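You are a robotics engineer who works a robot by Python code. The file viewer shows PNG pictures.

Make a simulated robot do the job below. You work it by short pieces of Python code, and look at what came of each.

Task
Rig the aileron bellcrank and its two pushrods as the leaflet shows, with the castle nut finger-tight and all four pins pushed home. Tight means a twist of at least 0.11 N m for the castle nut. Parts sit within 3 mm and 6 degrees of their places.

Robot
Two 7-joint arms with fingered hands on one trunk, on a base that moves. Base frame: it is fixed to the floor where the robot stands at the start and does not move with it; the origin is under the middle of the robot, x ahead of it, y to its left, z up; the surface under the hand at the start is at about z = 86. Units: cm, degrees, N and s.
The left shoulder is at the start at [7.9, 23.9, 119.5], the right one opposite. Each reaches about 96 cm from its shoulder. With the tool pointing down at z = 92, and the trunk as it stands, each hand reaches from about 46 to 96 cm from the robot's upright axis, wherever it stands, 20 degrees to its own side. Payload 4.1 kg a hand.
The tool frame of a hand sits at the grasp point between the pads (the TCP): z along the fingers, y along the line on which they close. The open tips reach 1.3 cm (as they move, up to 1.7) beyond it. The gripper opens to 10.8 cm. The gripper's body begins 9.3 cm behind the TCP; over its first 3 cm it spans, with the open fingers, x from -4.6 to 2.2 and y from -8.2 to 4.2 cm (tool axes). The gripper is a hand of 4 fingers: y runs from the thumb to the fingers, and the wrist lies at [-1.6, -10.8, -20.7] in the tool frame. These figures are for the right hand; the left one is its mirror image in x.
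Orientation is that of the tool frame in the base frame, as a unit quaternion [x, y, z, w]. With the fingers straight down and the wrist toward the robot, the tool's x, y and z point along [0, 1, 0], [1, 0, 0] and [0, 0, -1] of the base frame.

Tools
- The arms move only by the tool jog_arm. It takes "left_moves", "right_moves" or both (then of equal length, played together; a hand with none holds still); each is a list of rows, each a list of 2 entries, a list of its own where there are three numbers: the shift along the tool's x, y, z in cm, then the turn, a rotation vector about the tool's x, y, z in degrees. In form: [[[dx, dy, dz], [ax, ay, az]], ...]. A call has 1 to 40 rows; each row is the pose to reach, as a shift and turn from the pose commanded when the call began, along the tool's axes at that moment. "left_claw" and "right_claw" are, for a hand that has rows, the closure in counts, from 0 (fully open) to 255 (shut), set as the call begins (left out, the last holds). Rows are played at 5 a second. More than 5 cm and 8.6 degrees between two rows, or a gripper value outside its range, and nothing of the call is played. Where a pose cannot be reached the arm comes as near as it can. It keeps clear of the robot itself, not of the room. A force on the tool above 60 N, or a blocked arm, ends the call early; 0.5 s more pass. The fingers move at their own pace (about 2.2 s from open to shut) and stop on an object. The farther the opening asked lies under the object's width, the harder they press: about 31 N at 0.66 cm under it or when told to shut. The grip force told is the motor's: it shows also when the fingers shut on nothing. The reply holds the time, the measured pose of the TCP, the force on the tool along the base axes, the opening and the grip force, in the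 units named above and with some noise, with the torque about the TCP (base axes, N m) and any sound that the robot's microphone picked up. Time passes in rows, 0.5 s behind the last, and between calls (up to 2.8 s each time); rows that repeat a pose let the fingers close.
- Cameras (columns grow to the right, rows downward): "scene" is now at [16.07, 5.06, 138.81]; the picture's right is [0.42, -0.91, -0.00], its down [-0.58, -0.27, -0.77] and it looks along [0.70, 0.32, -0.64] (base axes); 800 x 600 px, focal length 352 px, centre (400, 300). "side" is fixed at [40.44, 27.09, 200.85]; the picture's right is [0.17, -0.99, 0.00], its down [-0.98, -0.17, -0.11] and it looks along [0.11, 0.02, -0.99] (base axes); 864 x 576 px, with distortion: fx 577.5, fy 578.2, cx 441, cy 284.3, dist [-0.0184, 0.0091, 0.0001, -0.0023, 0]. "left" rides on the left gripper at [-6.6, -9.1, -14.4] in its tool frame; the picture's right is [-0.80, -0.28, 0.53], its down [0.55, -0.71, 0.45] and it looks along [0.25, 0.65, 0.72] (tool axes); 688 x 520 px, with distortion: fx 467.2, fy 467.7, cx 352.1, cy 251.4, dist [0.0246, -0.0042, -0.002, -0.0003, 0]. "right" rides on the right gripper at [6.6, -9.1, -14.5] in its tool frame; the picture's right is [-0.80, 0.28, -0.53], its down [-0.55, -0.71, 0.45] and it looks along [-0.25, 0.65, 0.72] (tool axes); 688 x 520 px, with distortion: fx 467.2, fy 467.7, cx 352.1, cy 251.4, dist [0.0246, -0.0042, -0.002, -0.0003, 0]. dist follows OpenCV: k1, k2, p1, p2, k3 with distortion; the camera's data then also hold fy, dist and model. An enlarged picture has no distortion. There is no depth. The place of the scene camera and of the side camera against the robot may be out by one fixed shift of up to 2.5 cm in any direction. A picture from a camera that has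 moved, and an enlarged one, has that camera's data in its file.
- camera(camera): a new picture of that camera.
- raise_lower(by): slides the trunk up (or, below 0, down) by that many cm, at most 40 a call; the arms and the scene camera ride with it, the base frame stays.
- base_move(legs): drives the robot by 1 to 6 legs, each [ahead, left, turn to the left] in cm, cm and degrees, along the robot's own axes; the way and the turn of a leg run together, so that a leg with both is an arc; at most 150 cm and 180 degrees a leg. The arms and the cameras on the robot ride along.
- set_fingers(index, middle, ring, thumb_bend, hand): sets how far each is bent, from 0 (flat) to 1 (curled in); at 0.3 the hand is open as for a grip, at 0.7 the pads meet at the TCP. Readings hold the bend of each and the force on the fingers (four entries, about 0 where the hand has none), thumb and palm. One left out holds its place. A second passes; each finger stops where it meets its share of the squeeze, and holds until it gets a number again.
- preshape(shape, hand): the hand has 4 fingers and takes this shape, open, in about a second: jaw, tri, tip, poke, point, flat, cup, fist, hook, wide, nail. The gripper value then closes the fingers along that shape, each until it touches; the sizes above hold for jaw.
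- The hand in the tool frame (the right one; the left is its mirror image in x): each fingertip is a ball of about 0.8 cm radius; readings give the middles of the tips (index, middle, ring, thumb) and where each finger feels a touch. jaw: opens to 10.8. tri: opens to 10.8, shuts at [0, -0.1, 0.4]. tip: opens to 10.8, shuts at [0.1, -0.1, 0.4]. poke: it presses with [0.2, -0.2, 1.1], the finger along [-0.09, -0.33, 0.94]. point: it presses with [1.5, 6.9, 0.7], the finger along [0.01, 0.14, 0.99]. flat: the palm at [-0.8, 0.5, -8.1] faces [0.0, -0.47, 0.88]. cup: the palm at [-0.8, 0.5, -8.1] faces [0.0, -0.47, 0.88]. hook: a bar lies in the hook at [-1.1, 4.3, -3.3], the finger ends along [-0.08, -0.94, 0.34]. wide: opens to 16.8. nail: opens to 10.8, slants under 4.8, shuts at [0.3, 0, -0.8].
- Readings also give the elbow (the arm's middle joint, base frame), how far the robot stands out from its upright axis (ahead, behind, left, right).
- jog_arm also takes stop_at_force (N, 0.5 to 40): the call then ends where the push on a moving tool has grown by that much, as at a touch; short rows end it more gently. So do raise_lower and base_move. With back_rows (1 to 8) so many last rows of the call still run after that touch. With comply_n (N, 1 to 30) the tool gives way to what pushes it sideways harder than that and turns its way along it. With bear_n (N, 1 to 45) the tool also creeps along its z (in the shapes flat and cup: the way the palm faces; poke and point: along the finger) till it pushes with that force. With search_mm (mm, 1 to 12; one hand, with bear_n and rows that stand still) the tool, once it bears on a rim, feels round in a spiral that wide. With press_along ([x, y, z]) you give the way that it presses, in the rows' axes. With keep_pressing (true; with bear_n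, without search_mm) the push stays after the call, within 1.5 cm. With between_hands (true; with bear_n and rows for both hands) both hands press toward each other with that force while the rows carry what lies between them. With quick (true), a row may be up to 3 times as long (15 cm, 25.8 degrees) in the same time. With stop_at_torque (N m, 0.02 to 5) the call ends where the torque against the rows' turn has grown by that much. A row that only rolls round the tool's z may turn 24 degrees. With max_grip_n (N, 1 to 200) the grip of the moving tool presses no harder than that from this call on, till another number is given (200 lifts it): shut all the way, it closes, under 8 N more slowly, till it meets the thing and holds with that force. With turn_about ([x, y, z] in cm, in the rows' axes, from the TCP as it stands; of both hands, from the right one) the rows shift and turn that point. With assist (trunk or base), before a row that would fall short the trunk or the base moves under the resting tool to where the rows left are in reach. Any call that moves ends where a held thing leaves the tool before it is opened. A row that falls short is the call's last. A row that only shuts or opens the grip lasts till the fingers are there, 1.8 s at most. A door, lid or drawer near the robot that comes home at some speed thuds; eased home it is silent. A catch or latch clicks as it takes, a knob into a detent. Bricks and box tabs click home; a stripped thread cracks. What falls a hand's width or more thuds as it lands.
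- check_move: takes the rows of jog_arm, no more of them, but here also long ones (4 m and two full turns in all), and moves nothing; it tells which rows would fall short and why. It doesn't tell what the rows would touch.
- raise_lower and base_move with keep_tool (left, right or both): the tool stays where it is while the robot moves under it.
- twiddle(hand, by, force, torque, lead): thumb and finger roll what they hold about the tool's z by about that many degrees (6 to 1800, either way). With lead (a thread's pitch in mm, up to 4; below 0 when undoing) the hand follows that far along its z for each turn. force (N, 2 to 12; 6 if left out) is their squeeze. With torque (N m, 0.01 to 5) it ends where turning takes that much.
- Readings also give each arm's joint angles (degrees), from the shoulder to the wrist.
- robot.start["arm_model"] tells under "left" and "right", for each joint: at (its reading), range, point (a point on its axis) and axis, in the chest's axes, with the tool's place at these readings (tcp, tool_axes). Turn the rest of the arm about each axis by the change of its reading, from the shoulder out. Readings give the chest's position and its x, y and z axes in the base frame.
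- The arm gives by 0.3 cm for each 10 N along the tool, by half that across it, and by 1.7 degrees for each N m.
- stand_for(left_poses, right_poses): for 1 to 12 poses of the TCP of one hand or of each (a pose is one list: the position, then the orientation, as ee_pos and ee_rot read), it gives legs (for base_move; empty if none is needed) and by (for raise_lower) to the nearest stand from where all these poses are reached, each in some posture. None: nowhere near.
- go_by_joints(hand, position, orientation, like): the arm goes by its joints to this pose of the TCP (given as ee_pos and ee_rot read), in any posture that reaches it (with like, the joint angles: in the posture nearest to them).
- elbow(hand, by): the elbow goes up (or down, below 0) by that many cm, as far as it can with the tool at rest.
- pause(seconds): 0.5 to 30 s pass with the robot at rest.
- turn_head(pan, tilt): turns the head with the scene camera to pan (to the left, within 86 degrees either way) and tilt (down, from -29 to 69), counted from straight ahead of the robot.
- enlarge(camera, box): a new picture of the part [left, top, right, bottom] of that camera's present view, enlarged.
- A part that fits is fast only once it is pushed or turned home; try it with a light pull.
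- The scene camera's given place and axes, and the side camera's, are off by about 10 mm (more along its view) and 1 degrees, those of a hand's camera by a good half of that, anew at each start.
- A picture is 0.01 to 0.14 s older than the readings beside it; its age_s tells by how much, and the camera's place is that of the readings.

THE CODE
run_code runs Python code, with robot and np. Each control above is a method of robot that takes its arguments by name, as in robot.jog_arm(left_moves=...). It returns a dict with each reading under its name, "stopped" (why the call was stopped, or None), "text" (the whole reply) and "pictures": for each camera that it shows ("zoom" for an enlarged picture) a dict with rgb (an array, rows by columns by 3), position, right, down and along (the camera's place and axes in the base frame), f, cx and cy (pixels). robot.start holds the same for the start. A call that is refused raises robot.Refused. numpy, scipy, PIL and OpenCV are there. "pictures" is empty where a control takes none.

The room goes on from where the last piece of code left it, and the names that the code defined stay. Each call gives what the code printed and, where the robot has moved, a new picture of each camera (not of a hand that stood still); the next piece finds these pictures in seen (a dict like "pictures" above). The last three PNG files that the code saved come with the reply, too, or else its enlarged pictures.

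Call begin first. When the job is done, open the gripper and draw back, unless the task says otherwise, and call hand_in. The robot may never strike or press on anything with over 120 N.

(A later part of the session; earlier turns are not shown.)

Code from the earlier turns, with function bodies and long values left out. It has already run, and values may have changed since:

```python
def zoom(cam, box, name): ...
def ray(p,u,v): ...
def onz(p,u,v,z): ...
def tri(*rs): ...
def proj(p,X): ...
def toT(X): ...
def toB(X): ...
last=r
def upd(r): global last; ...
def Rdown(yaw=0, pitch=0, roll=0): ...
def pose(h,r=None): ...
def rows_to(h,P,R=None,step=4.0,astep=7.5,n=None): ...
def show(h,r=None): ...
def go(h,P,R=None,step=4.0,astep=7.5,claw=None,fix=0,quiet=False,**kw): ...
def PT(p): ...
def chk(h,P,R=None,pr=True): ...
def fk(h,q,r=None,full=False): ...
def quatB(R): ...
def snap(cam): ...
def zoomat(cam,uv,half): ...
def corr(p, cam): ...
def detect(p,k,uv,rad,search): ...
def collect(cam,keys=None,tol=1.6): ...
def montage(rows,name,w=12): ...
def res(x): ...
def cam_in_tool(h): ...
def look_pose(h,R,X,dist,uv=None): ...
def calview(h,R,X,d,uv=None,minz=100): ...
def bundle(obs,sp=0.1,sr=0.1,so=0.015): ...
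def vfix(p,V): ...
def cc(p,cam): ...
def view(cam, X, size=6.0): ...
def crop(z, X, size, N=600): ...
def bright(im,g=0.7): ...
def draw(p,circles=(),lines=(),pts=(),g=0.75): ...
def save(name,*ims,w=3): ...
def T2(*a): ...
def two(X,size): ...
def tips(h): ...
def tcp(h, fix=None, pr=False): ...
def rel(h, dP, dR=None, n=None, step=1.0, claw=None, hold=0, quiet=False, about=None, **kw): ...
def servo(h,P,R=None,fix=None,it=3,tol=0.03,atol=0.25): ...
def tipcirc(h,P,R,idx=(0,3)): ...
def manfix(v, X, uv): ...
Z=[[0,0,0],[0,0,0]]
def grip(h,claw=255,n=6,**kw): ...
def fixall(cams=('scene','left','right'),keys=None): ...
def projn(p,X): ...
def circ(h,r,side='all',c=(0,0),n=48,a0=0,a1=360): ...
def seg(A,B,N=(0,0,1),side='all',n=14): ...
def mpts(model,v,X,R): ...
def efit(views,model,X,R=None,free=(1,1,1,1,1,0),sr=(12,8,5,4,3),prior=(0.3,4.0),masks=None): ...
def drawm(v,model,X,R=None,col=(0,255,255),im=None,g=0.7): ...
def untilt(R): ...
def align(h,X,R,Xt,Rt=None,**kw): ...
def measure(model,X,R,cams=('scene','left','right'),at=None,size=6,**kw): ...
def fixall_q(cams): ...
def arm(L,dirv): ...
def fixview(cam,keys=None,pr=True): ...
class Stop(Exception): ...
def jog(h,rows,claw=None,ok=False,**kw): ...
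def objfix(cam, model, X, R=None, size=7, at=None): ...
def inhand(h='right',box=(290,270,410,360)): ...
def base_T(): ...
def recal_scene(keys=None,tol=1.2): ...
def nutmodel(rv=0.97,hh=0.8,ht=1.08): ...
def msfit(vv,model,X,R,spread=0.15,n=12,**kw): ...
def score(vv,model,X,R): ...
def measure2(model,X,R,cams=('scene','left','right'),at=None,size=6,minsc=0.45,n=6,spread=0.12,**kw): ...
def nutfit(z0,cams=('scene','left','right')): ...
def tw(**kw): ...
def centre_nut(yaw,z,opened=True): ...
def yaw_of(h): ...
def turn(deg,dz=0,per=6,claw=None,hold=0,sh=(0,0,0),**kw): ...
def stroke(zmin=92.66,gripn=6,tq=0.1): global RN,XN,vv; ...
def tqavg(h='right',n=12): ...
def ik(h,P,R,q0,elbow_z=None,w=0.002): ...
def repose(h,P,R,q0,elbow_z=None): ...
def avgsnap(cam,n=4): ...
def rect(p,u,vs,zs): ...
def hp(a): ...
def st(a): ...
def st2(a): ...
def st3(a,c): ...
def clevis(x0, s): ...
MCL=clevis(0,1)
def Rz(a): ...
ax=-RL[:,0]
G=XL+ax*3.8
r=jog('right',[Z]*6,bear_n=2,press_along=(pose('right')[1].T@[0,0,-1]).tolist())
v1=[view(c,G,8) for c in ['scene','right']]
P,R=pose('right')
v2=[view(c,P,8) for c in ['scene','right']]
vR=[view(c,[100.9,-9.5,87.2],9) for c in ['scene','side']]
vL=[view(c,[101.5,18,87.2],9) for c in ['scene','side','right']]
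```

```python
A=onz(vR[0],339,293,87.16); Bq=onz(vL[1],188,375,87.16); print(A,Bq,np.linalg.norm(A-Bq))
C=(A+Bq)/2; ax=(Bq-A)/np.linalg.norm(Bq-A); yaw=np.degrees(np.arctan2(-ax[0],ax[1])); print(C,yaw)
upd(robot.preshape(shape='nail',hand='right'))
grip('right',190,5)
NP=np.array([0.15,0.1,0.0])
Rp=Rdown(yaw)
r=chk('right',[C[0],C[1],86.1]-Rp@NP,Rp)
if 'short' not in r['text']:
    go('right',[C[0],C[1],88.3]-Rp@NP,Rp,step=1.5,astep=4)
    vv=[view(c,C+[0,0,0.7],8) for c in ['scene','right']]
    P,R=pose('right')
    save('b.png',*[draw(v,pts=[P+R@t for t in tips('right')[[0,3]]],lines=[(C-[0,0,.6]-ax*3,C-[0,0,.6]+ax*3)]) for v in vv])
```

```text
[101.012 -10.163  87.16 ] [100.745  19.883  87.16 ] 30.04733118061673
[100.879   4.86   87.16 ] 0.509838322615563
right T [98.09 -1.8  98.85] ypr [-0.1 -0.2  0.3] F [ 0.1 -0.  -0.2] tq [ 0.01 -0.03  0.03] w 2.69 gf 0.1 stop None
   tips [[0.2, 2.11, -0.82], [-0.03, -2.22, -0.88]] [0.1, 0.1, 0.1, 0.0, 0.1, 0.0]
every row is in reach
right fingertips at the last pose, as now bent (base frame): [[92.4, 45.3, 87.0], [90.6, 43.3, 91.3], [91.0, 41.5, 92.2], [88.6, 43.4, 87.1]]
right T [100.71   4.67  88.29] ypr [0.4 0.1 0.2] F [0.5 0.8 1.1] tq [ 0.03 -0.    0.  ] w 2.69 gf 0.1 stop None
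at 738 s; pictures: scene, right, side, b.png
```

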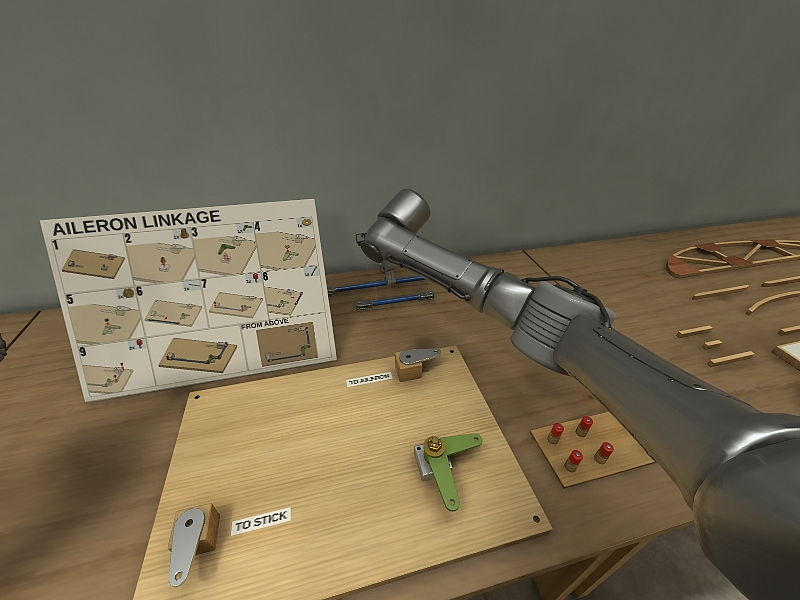

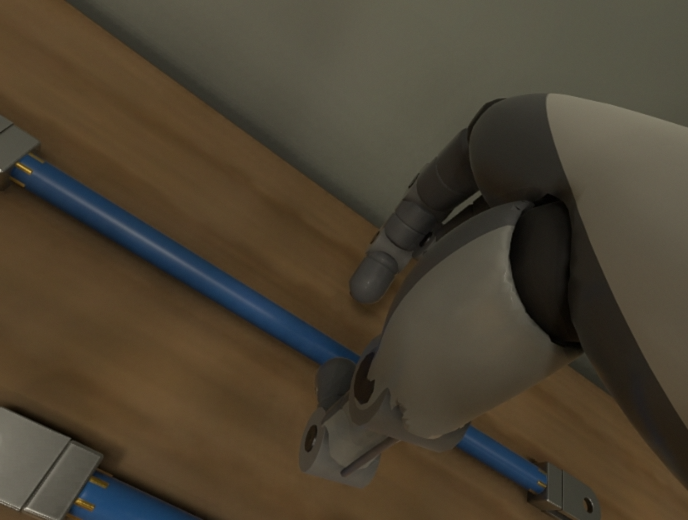

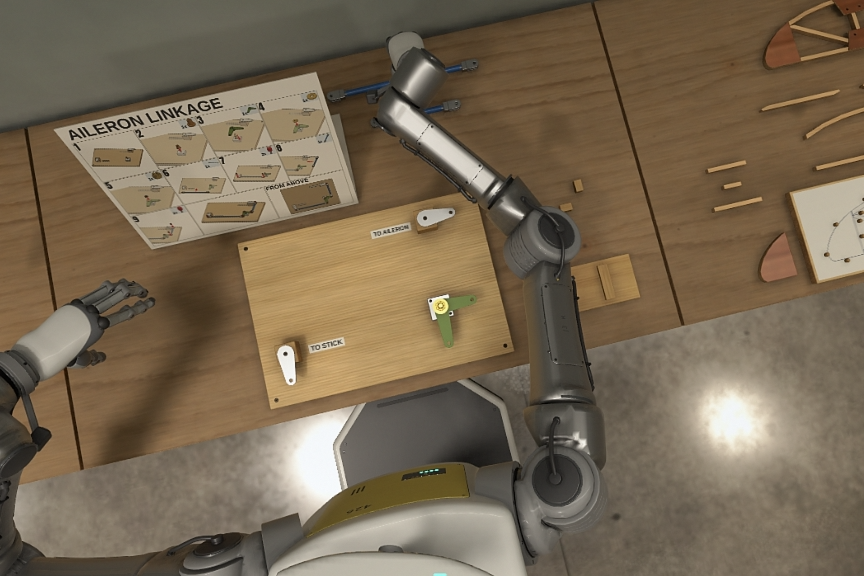

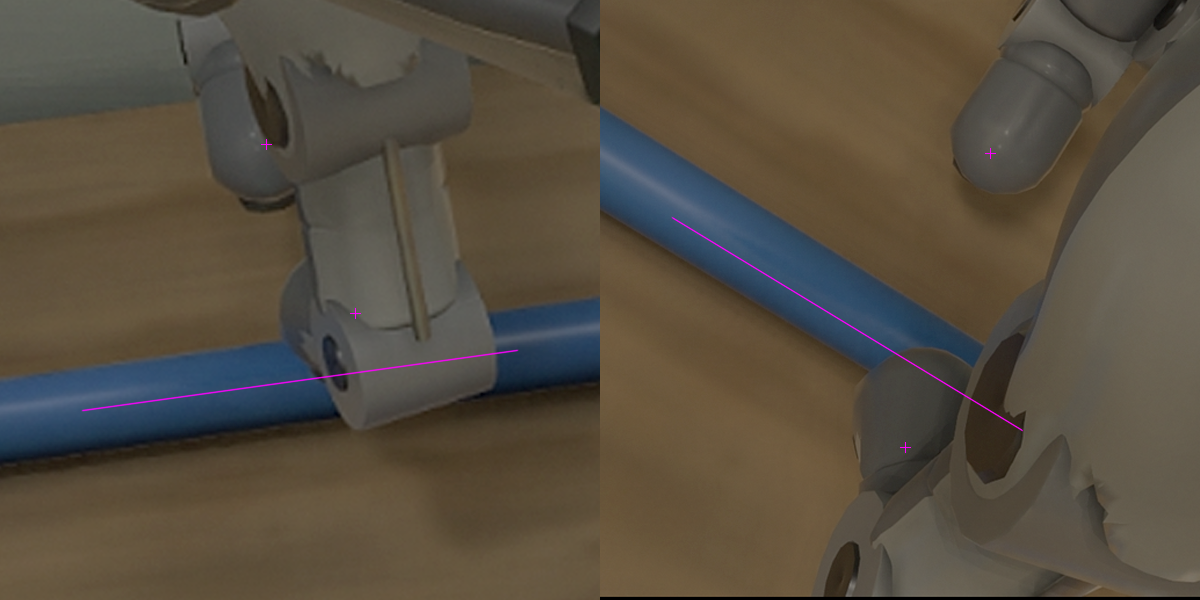

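```python
r=rel('right',[0.1,0.05,-2.6],step=0.3,stop_at_force=2)
r=jog('right',[Z]*4,bear_n=3); show('right'); print(r['right_finger forces'])
r=jog('right',[Z]*8,claw=255,bear_n=3,max_grip_n=5); show('right'); print(r['right_finger forces'],tips('right')[[0,3]])
v1=[view(c,C,8) for c in ['scene','right']]
r=rel('right',[0,0,1.0],n=3,hold=2); print(r['right_finger forces'],tips('right')[[0,3]])
v2=[view(c,C,8) for c in ['scene','right']]
save('b.png',*v1,view('scene',A,8),*v2,view('side',Bq,8))
```

```text
right T [100.74   4.37  86.02] ypr [ 0.3  0.3 -0.3] F [-0.5 -0.1  0.6] tq [-0.03  0.    0.01] w 2.65 gf 0.2 stop stopped in row 9 (right hand): the force on the tool changed by as much as was asked; the commanded pose now lies on the row's line, as far along as the tool got
right T [100.76   4.38  85.99] ypr [ 0.3  0.3 -0.4] F [-0.1 -0.1  2.4] tq [ 0.01 -0.05  0.  ] w 2.68 gf 0.1 stop None
[2.6, 0.0, 0.0, 0.1, 0.1, 0.0]
right T [100.76   4.41  85.98] ypr [ 0.3  0.3 -0.3] F [-0.3 -0.1  2.8] tq [0.01 0.01 0.02] w 0.63 gf 4.9 stop None
[5.5, 0.0, 0.0, 0.0, 5.0, 0.0] [[ 0.41  1.24 -0.76]
 [ 0.16 -1.05 -0.94]]
right T [100.73   4.44  86.87] ypr [ 0.3  0.3 -0.3] F [-0.1  0.2 -0.8] tq [-0.02  0.01  0.  ] w 0.43 gf 4.8 stop None
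[4.0, 0.0, 0.0, 0.0, 4.0, 0.0] [[ 0.3   1.08 -0.67]
 [ 0.24 -1.08 -0.8 ]]
at 745 s; pictures: scene, right, side, b.png
```

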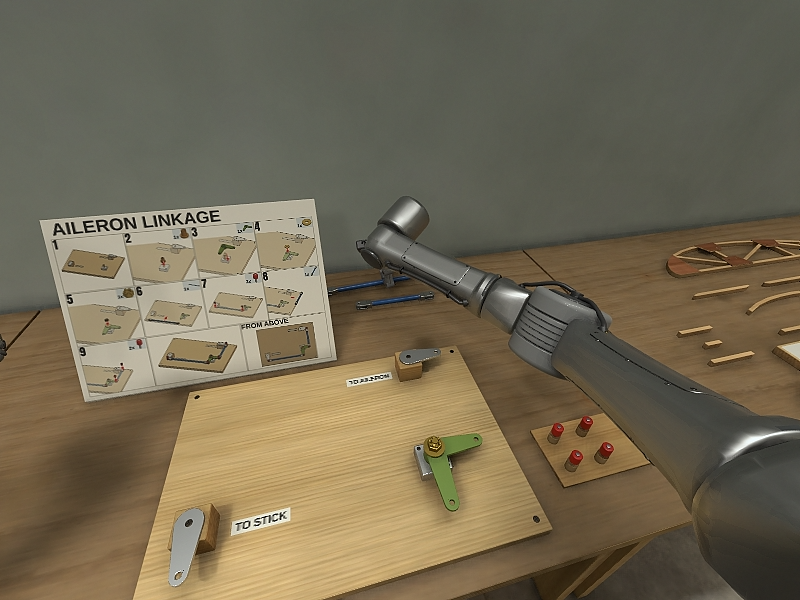

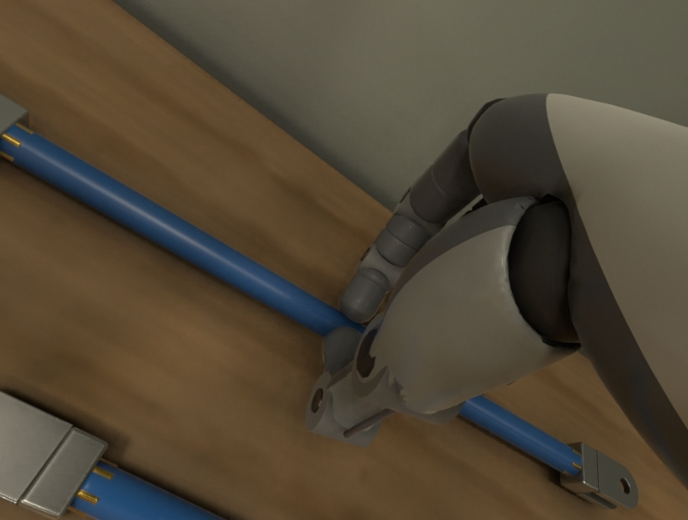

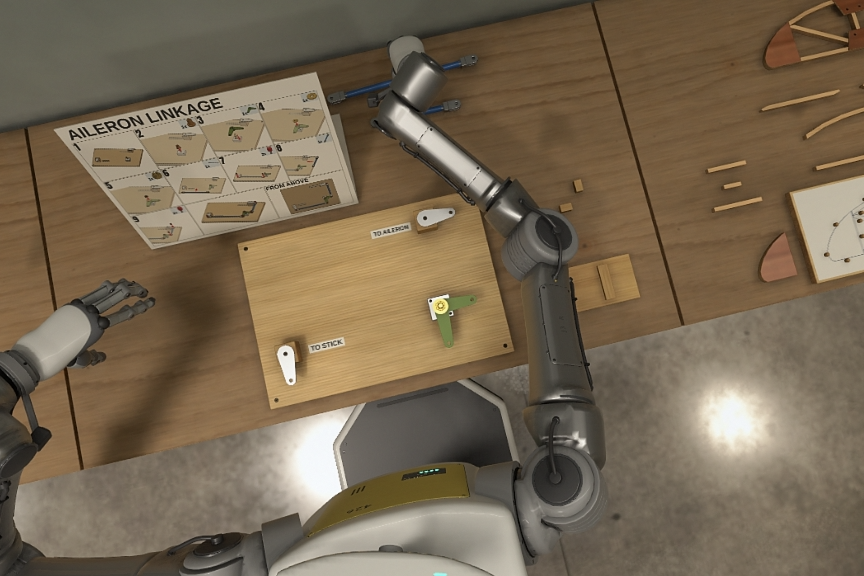

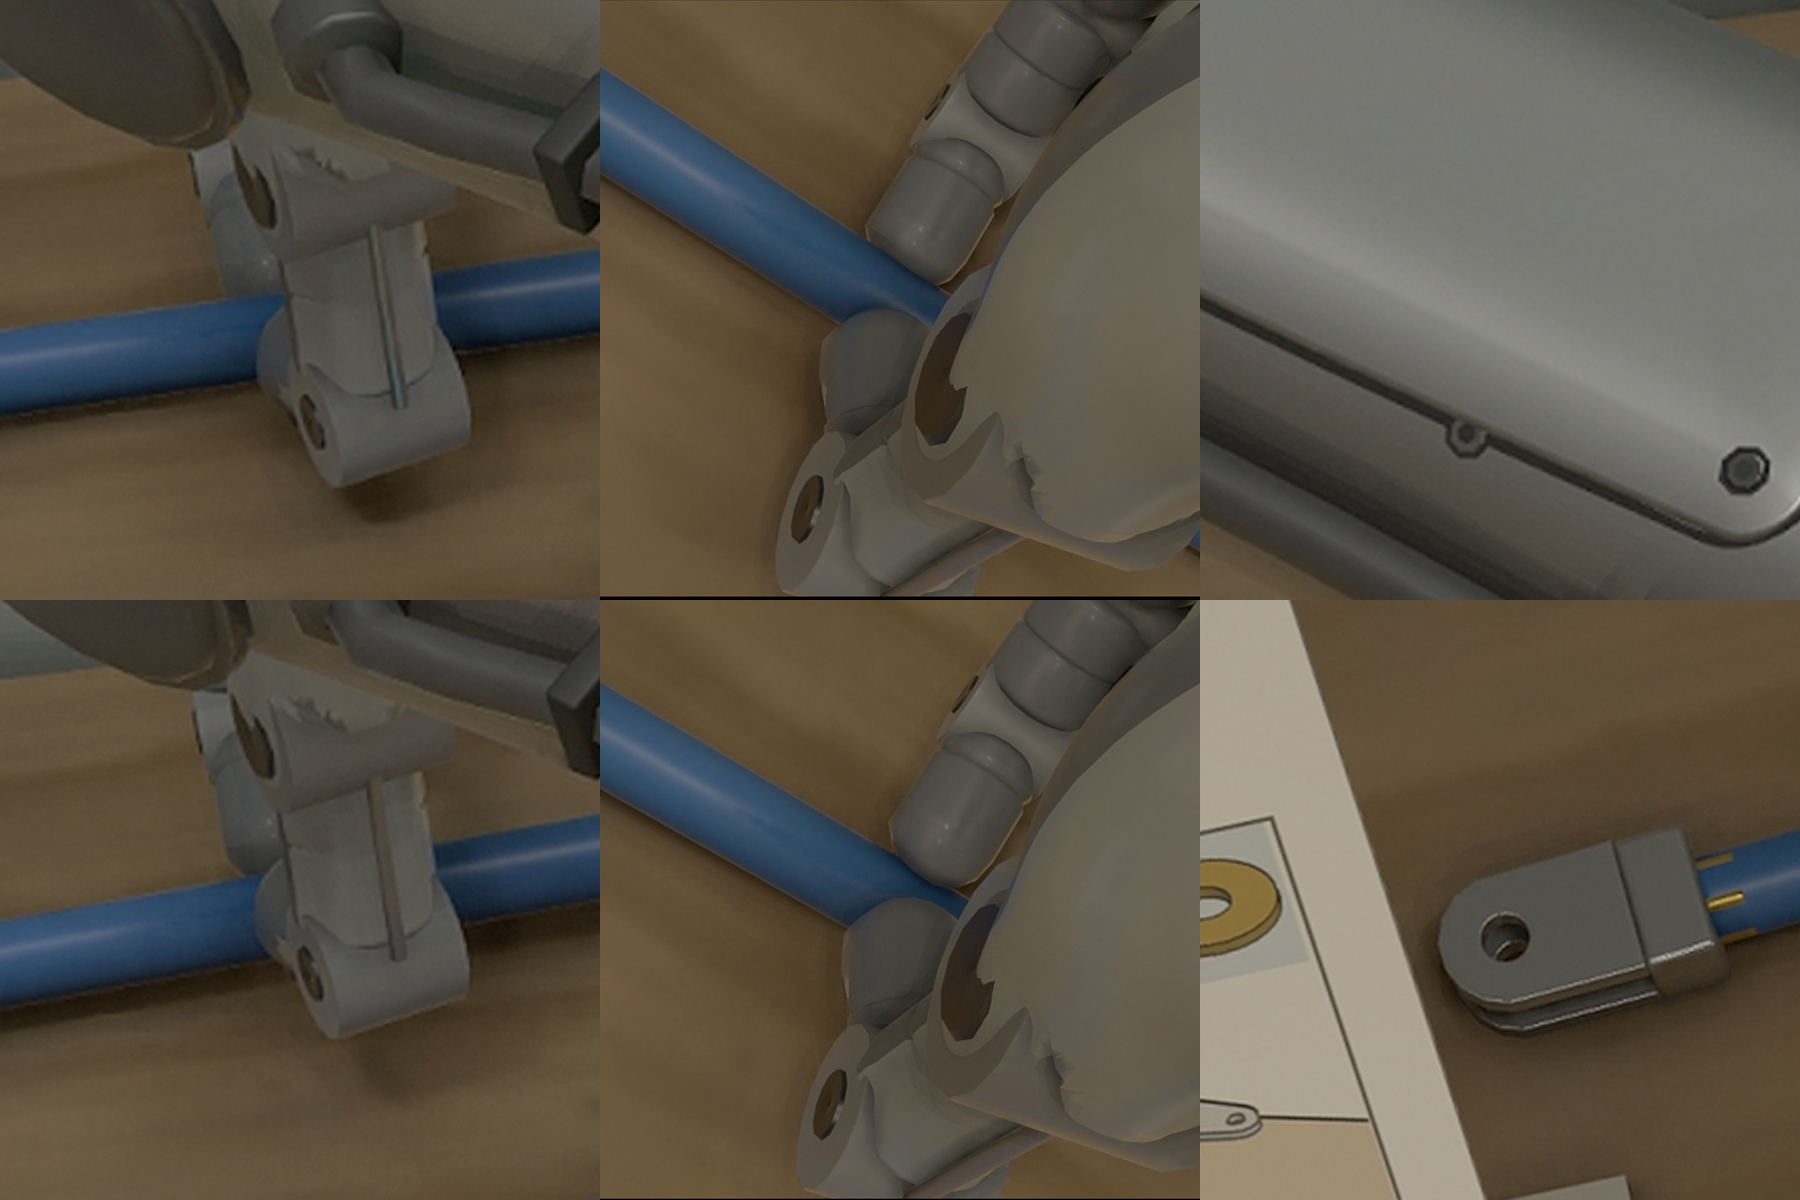

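```python
a=inhand('right',(280,270,420,375))
r=upd(robot.pause(seconds=4)); show('right'); print(r['right_finger forces'],tips('right')[[0,3]])
b=inhand('right',(280,270,420,375))
r=rel('right',[0,0,1.0],n=4,hold=2); print(r['right_finger forces'],tips('right')[[0,3]])
c=inhand('right',(280,270,420,375))
save('a.png',a,b,c)
vv=[view('scene',Bq,8),view('side',Bq,8),view('side',A+[1,0,0],8),view('right',A+[1,0,0],8)]
save('b.png',*vv,w=2)
```

```text
right T [100.74   4.44  86.86] ypr [ 0.3  0.3 -0.3] F [-0.  -0.  -0.9] tq [ 0.02  0.   -0.02] w 0.47 gf 4.9 stop None
[4.8, 0.0, 0.0, 0.1, 4.9, 0.0] [[ 0.3   1.08 -0.67]
 [ 0.24 -0.99 -0.9 ]]
right T [100.86   4.39  88.03] ypr [ 0.3  0.3 -0.3] F [ 0.3  0.2 -0.6] tq [-0.01 -0.02  0.01] w 0.46 gf 5.1 stop None
[4.0, 0.0, 0.0, 0.1, 4.0, 0.0] [[ 0.3   1.08 -0.67]
 [ 0.24 -0.99 -0.9 ]]
at 751 s; pictures: scene, right, side, a.png, b.png
```

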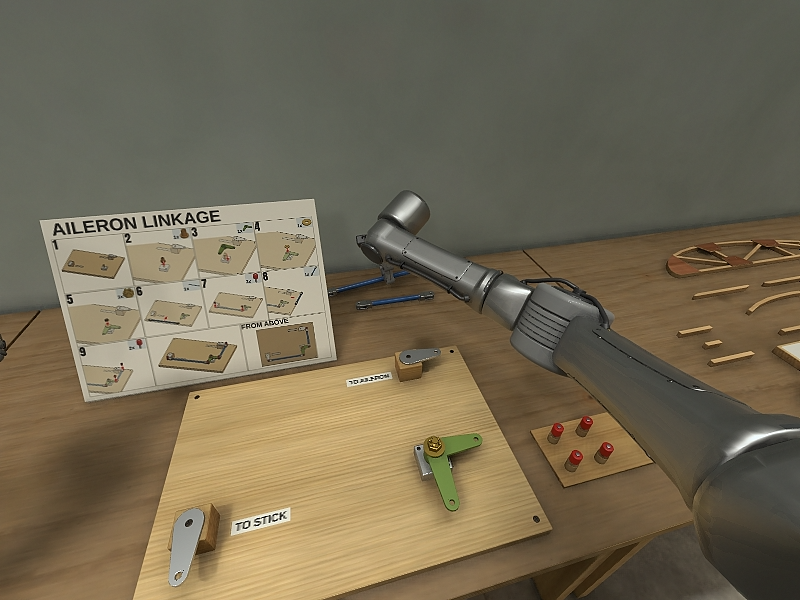

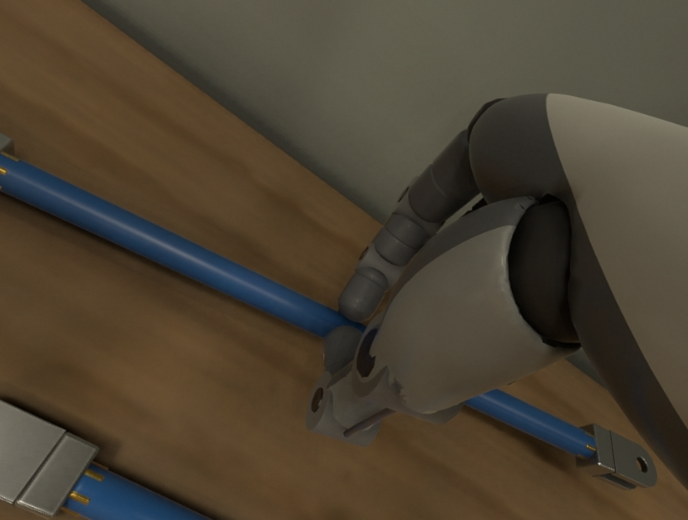

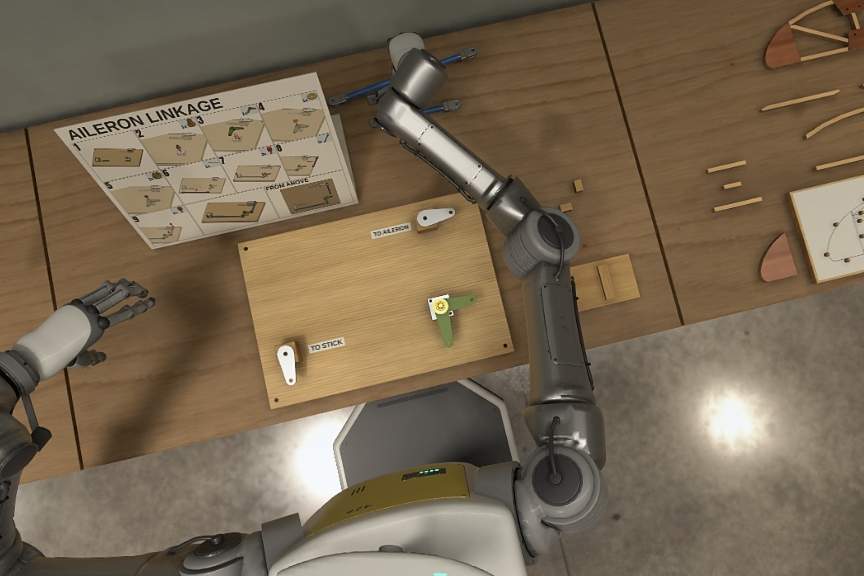

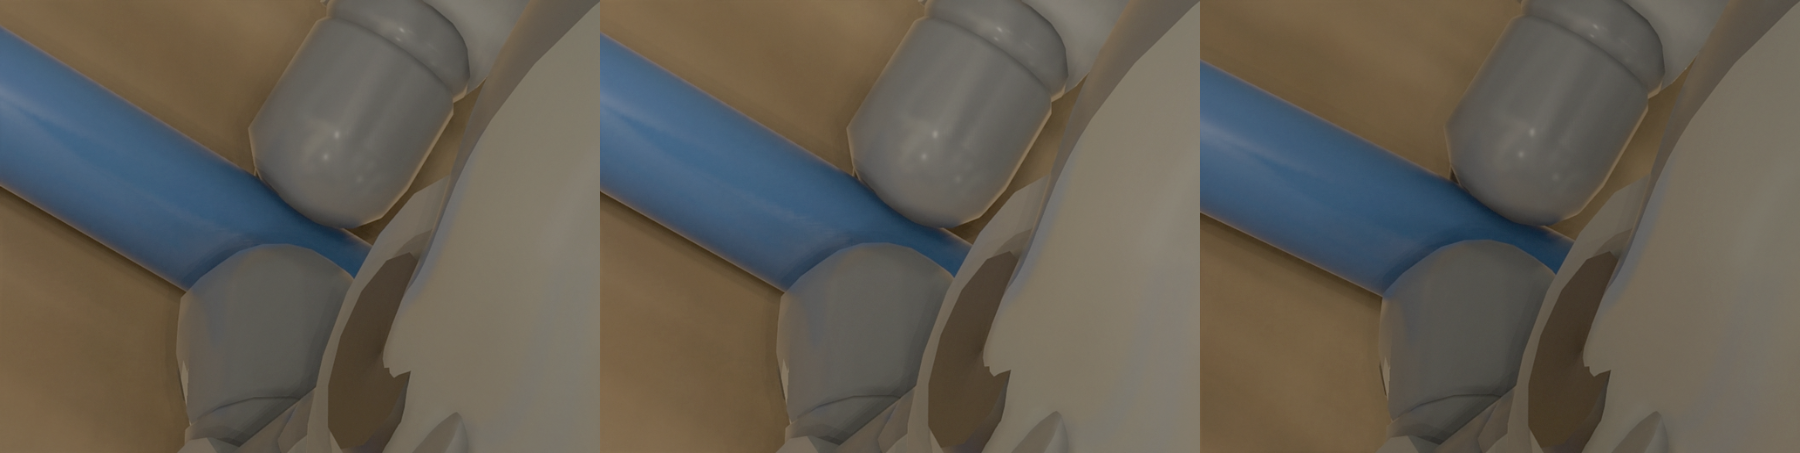

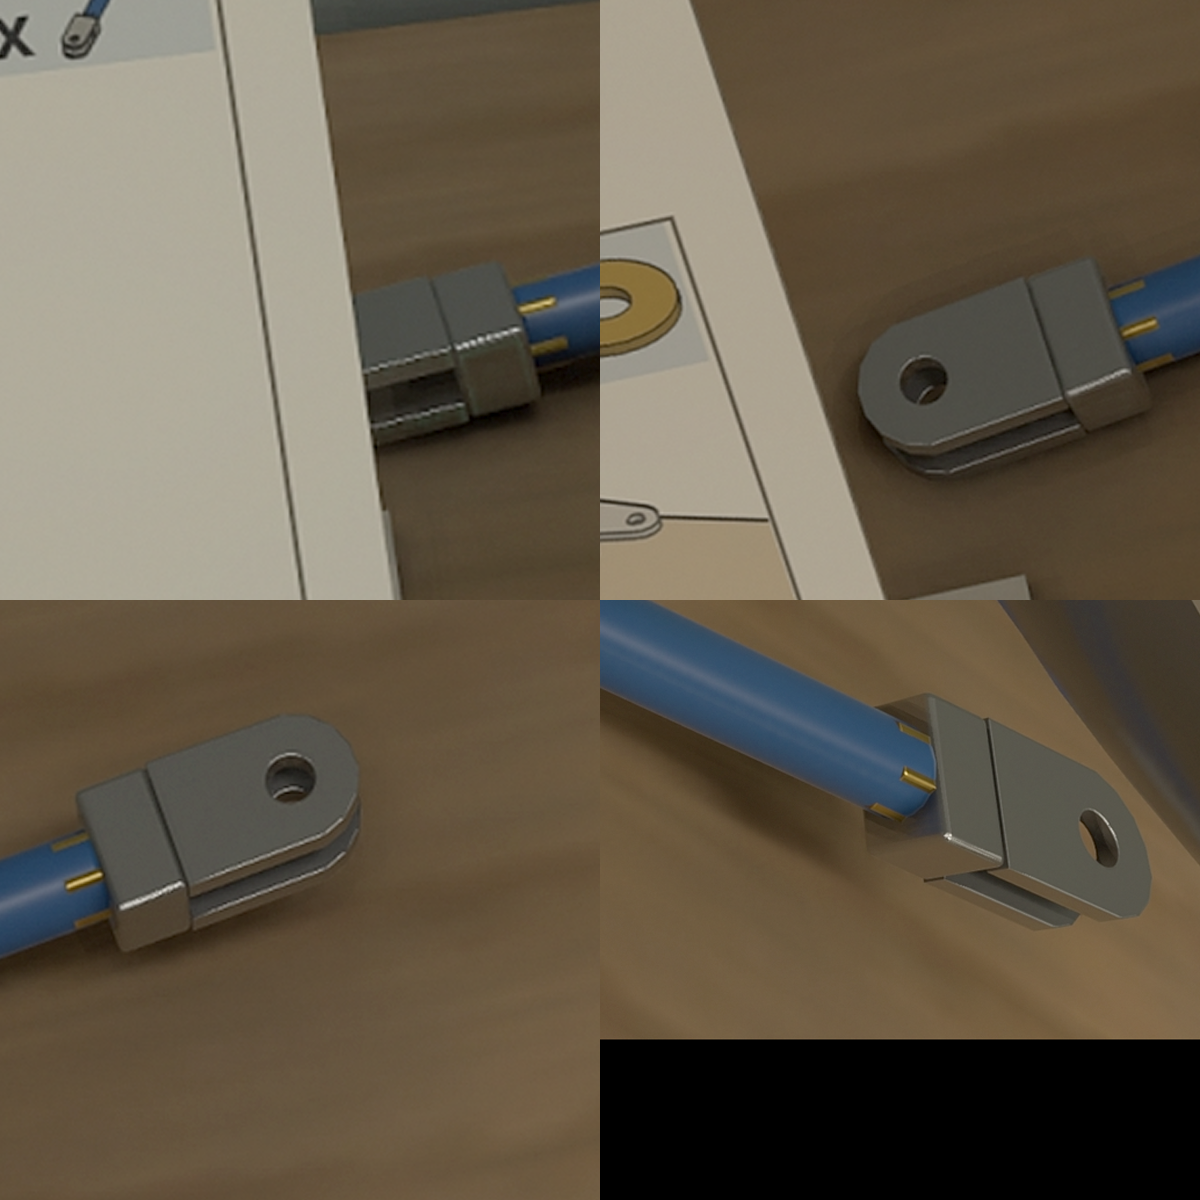

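```python
r=rel('right',[0,0,-1.9],step=0.3,stop_at_force=2)
grip('right',190,4)
rel('right',[0,0,5],step=1.2)
go('right',[99,-1,96],Rdown(0),step=2,astep=4)
upd(robot.preshape(shape='tri',hand='right'))
grip('right',185,6); print(tips('right'))
vR=[view(c,[102,-9.5,87.2],9) for c in ['scene','side']]
vL=[view(c,[100,18,87.2],9) for c in ['scene','side']]
save('b.png',*vR,*vL,w=2)
```

```text
right T [101.02   4.44  86.52] ypr [ 0.3  0.3 -0.3] F [-1.2  0.6  0.8] tq [-0.03 -0.01  0.03] w 0.35 gf 5.4 stop stopped in row 7 (right hand): the force on the tool changed by as much as was asked; the commanded pose now lies on the row's line, as far along as the tool got
right T [101.03   4.45  86.5 ] ypr [ 0.3  0.3 -0.3] F [-0.   0.   0.5] tq [ 0.    0.   -0.01] w 2.59 gf 0.0 stop None
   tips [[0.15, 2.05, -0.73], [-0.04, -2.19, -0.95]] [0.0, 0.0, 0.1, 0.0, 0.1, 0.0]
right T [100.78   4.33  91.43] ypr [ 0.3  0.3 -0.4] F [ 1.2 -0.3  1. ] tq [-0.02 -0.    0.01] w 2.59 gf 0.0 stop None
right T [99.   -0.98 96.11] ypr [0.3 0.1 0.1] F [-0.9 -0.3  0.1] tq [ 0.03  0.02 -0.01] w 2.59 gf 0.0 stop None
right T [99.   -0.99 96.1 ] ypr [0.4 0.2 0. ] F [-0.   0.1 -0.1] tq [-0.01 -0.03  0.01] w 2.9 gf 0.1 stop None
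   tips [[0.95, 2.22, 0.41], [-0.17, -2.3, 0.26]] [0.0, 0.1, 0.0, 0.0, 0.1, 0.1]
[[ 0.95  2.22  0.41]
 [-0.98  2.21  0.36]
 [-2.61 -0.78 -6.  ]
 [-0.17 -2.3   0.26]]
at 761 s; pictures: scene, right, side, b.png
```

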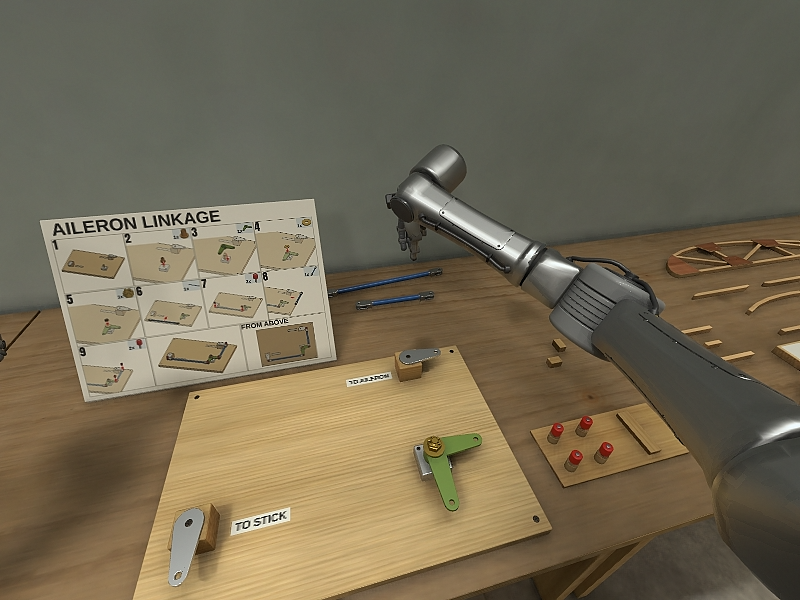

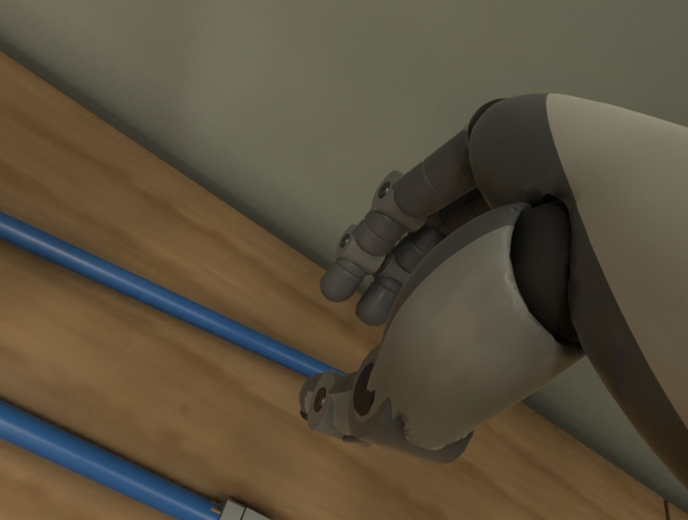

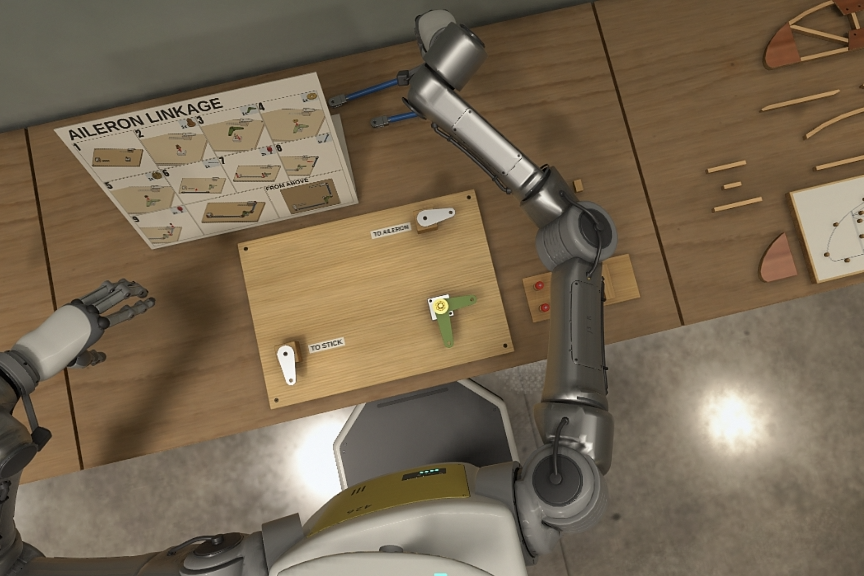

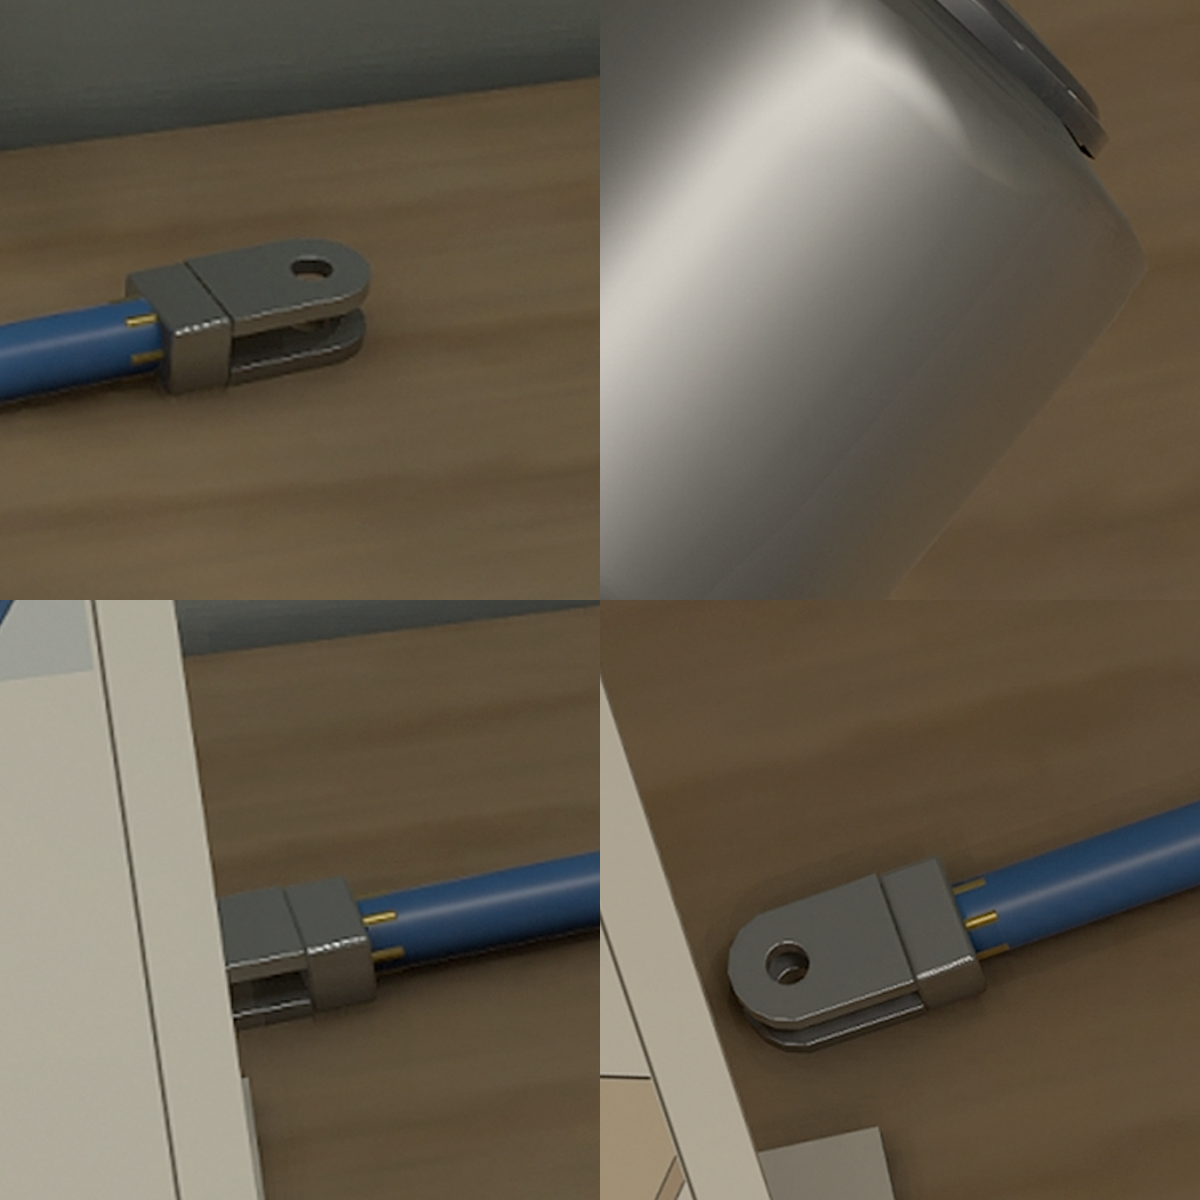

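```python
A=onz(vR[0],312,268,87.16); Bq=onz(vL[1],187,362,87.16); print(A,Bq,np.linalg.norm(A-Bq))
C=(A+Bq)/2; ax=(Bq-A)/np.linalg.norm(Bq-A); yaw=np.degrees(np.arctan2(-ax[0],ax[1])); print(C,yaw)
TP=np.array([0.0,0.05,0.0])
Rp=Rdown(yaw,1.2)
go('right',[C[0],C[1],89.3]-Rp@TP,Rp,step=1.5,astep=4)
P,R=pose('right'); d=np.array([C[0],C[1],0])-(P+R@TP); d[2]=-2.6
r=rel('right',d*[0.7,0.7,1],step=0.3,stop_at_force=2); print(r['right_finger forces'])
r=jog('right',[Z]*4,bear_n=2.5); show('right'); print(r['right_finger forces'])
r=jog('right',[Z]*8,claw=255,bear_n=2.5,max_grip_n=8); show('right'); print(r['right_finger forces'],tips('right')[[0,1,3]])
a=inhand('right',(270,260,430,380))
r=rel('right',[0,0,1.0],n=4,hold=2); print(r['right_finger forces'],tips('right')[[0,1,3]])
b=inhand('right',(270,260,430,380))
save('a.png',a,b)
```

```text
[102.877  -9.994  87.16 ] [99.448 19.855 87.16 ] 30.045079142689428
[101.163   4.931  87.16 ] 6.554254572275057
right T [101.37   5.31  89.23] ypr [6.1 1.3 0.2] F [-0.1 -0.7 -0.5] tq [0. 0. 0.] w 2.9 gf 0.1 stop None
right T [101.13   4.68  87.34] ypr [6.1 1.2 0.2] F [-0.6  0.4  0.9] tq [-0.02 -0.04  0.01] w 2.91 gf 0.1 stop stopped in row 9 (right hand): the force on the tool changed by as much as was asked; the commanded pose now lies on the row's line, as far along as the tool got
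[0.3, 0.1, 0.0, 0.0, 0.0, 0.0]
right T [101.12   4.68  87.38] ypr [6.1 0.8 0.2] F [ 0.1 -0.7  2.2] tq [ 0.05 -0.11 -0.02] w 2.79 gf 0.0 stop None
[3.7, 0.0, 0.0, 0.0, 0.0, 0.0]
right T [101.08   4.75  87.38] ypr [6.  1.1 0.1] F [-0.2 -0.1  3. ] tq [ 0.02 -0.01 -0.04] w 0.45 gf 7.7 stop None
[5.1, 2.4, 0.0, 0.0, 8.9, 0.0] [[ 0.97  0.96  0.54]
 [-0.9   0.87  0.45]
 [-0.03 -1.21  0.33]]
right T [101.18   4.7   88.29] ypr [6.1 1.1 0.1] F [-0.2 -0.1 -0.3] tq [-0.01  0.03  0.  ] w 0.0 gf 8.2 stop stopped in row 6 (right hand): the held thing left the tool; the commanded pose is now the measured one
Traceback (most recent call last):
  File "code105", line 11, in <module>
    r=rel('right',[0,0,1.0],n=4,hold=2); print(r['right_finger forces'],tips('right')[[0,1,3]])
  File "code21", line 23, in rel
    r=jog(h,rows,claw,**kw)
  File "code43", line 10, in jog
    show(h); raise Stop(r['stopped'])
             ^^^^^^^^^^^^^^^^^^^^^^^^
Stop: stopped in row 6 (right hand): the held thing left the tool; the commanded pose is now the measured one
at 770 s; pictures: scene, right, side, 3135_zoom.png
```

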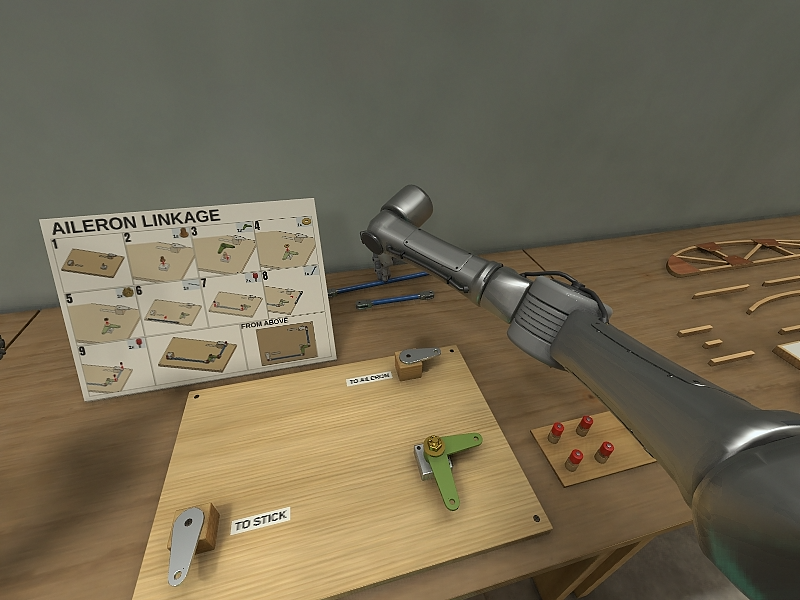

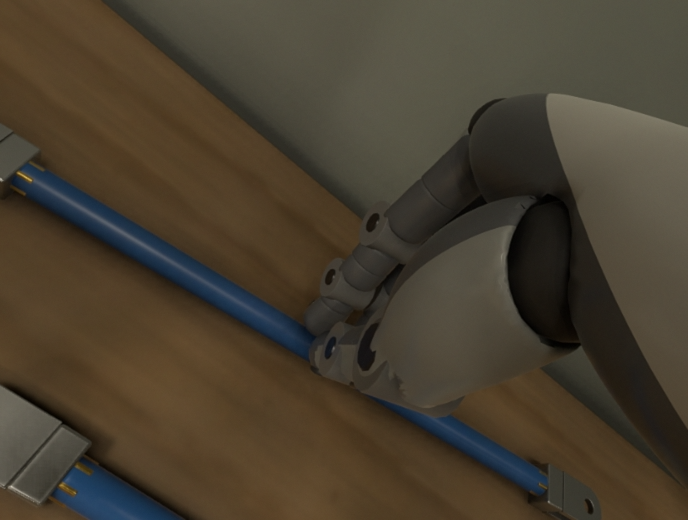

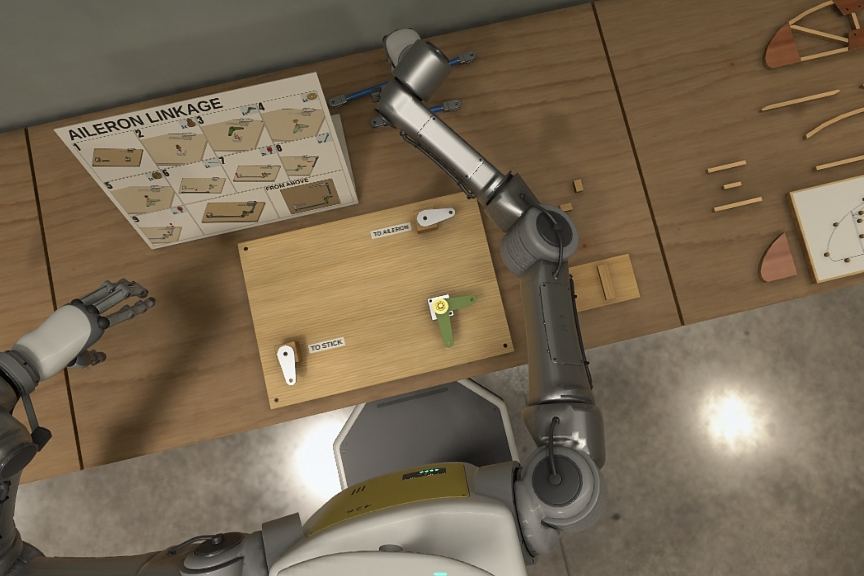

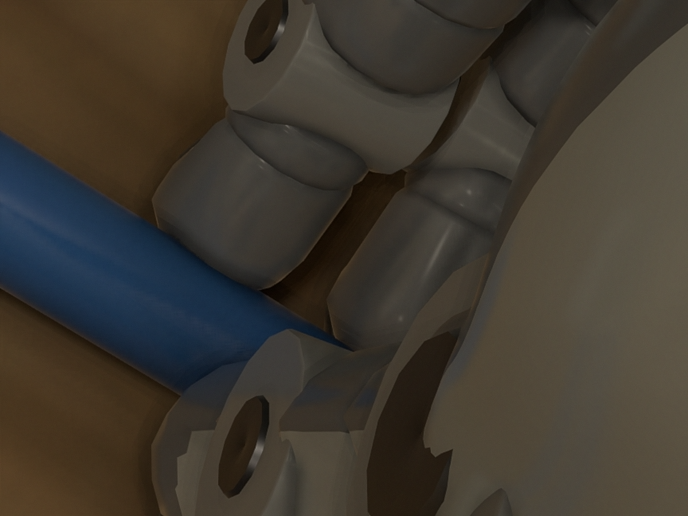

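```python
rel('right',[0,0,2.5],step=1.0,claw=190)
upd(robot.preshape(shape='nail',hand='right'))
grip('right',190,5)
vR=[view(c,A,9) for c in ['scene','side','right']]
vL=[view(c,Bq,9) for c in ['side']]
Rr=Rz(-90+yaw)
XA,RA=efit(vR[1:],MCL,A,Rr,free=(1,1,0,0,0,1),sr=(25,15,8,5,3),prior=(1,4))
XB,RB=efit(vL,MCL,Bq,Rz(90+yaw),free=(1,1,0,0,0,1),sr=(25,15,8,5,3),prior=(1,4))
save('b.png',*[drawm(v,MCL,XA,RA) for v in vR],drawm(vL[0],MCL,XB,RB),w=2)
```

```text
right T [101.05   4.79  91.02] ypr [6.1 1.1 0.1] F [ 0.2 -0.3 -0.6] tq [0.   0.   0.02] w 2.67 gf 0.1 stop None
right T [101.06   4.82  90.99] ypr [6.1 1.1 0.1] F [ 0.1 -0.1 -0. ] tq [-0.01 -0.02  0.03] w 2.88 gf 0.1 stop None
   tips [[0.08, 2.1, -0.77], [0.03, -2.14, -0.87]] [0.1, 0.1, 0.0, 0.1, 0.1, 0.2]
fit [102.878  -9.881  87.16 ] rot [  0.     0.   -84.13] inl 97 / 136
fit [99.441 19.773 87.16 ] rot [ 0.    0.   97.21] inl 91 / 106
at 775 s; pictures: scene, right, side, b.png
```

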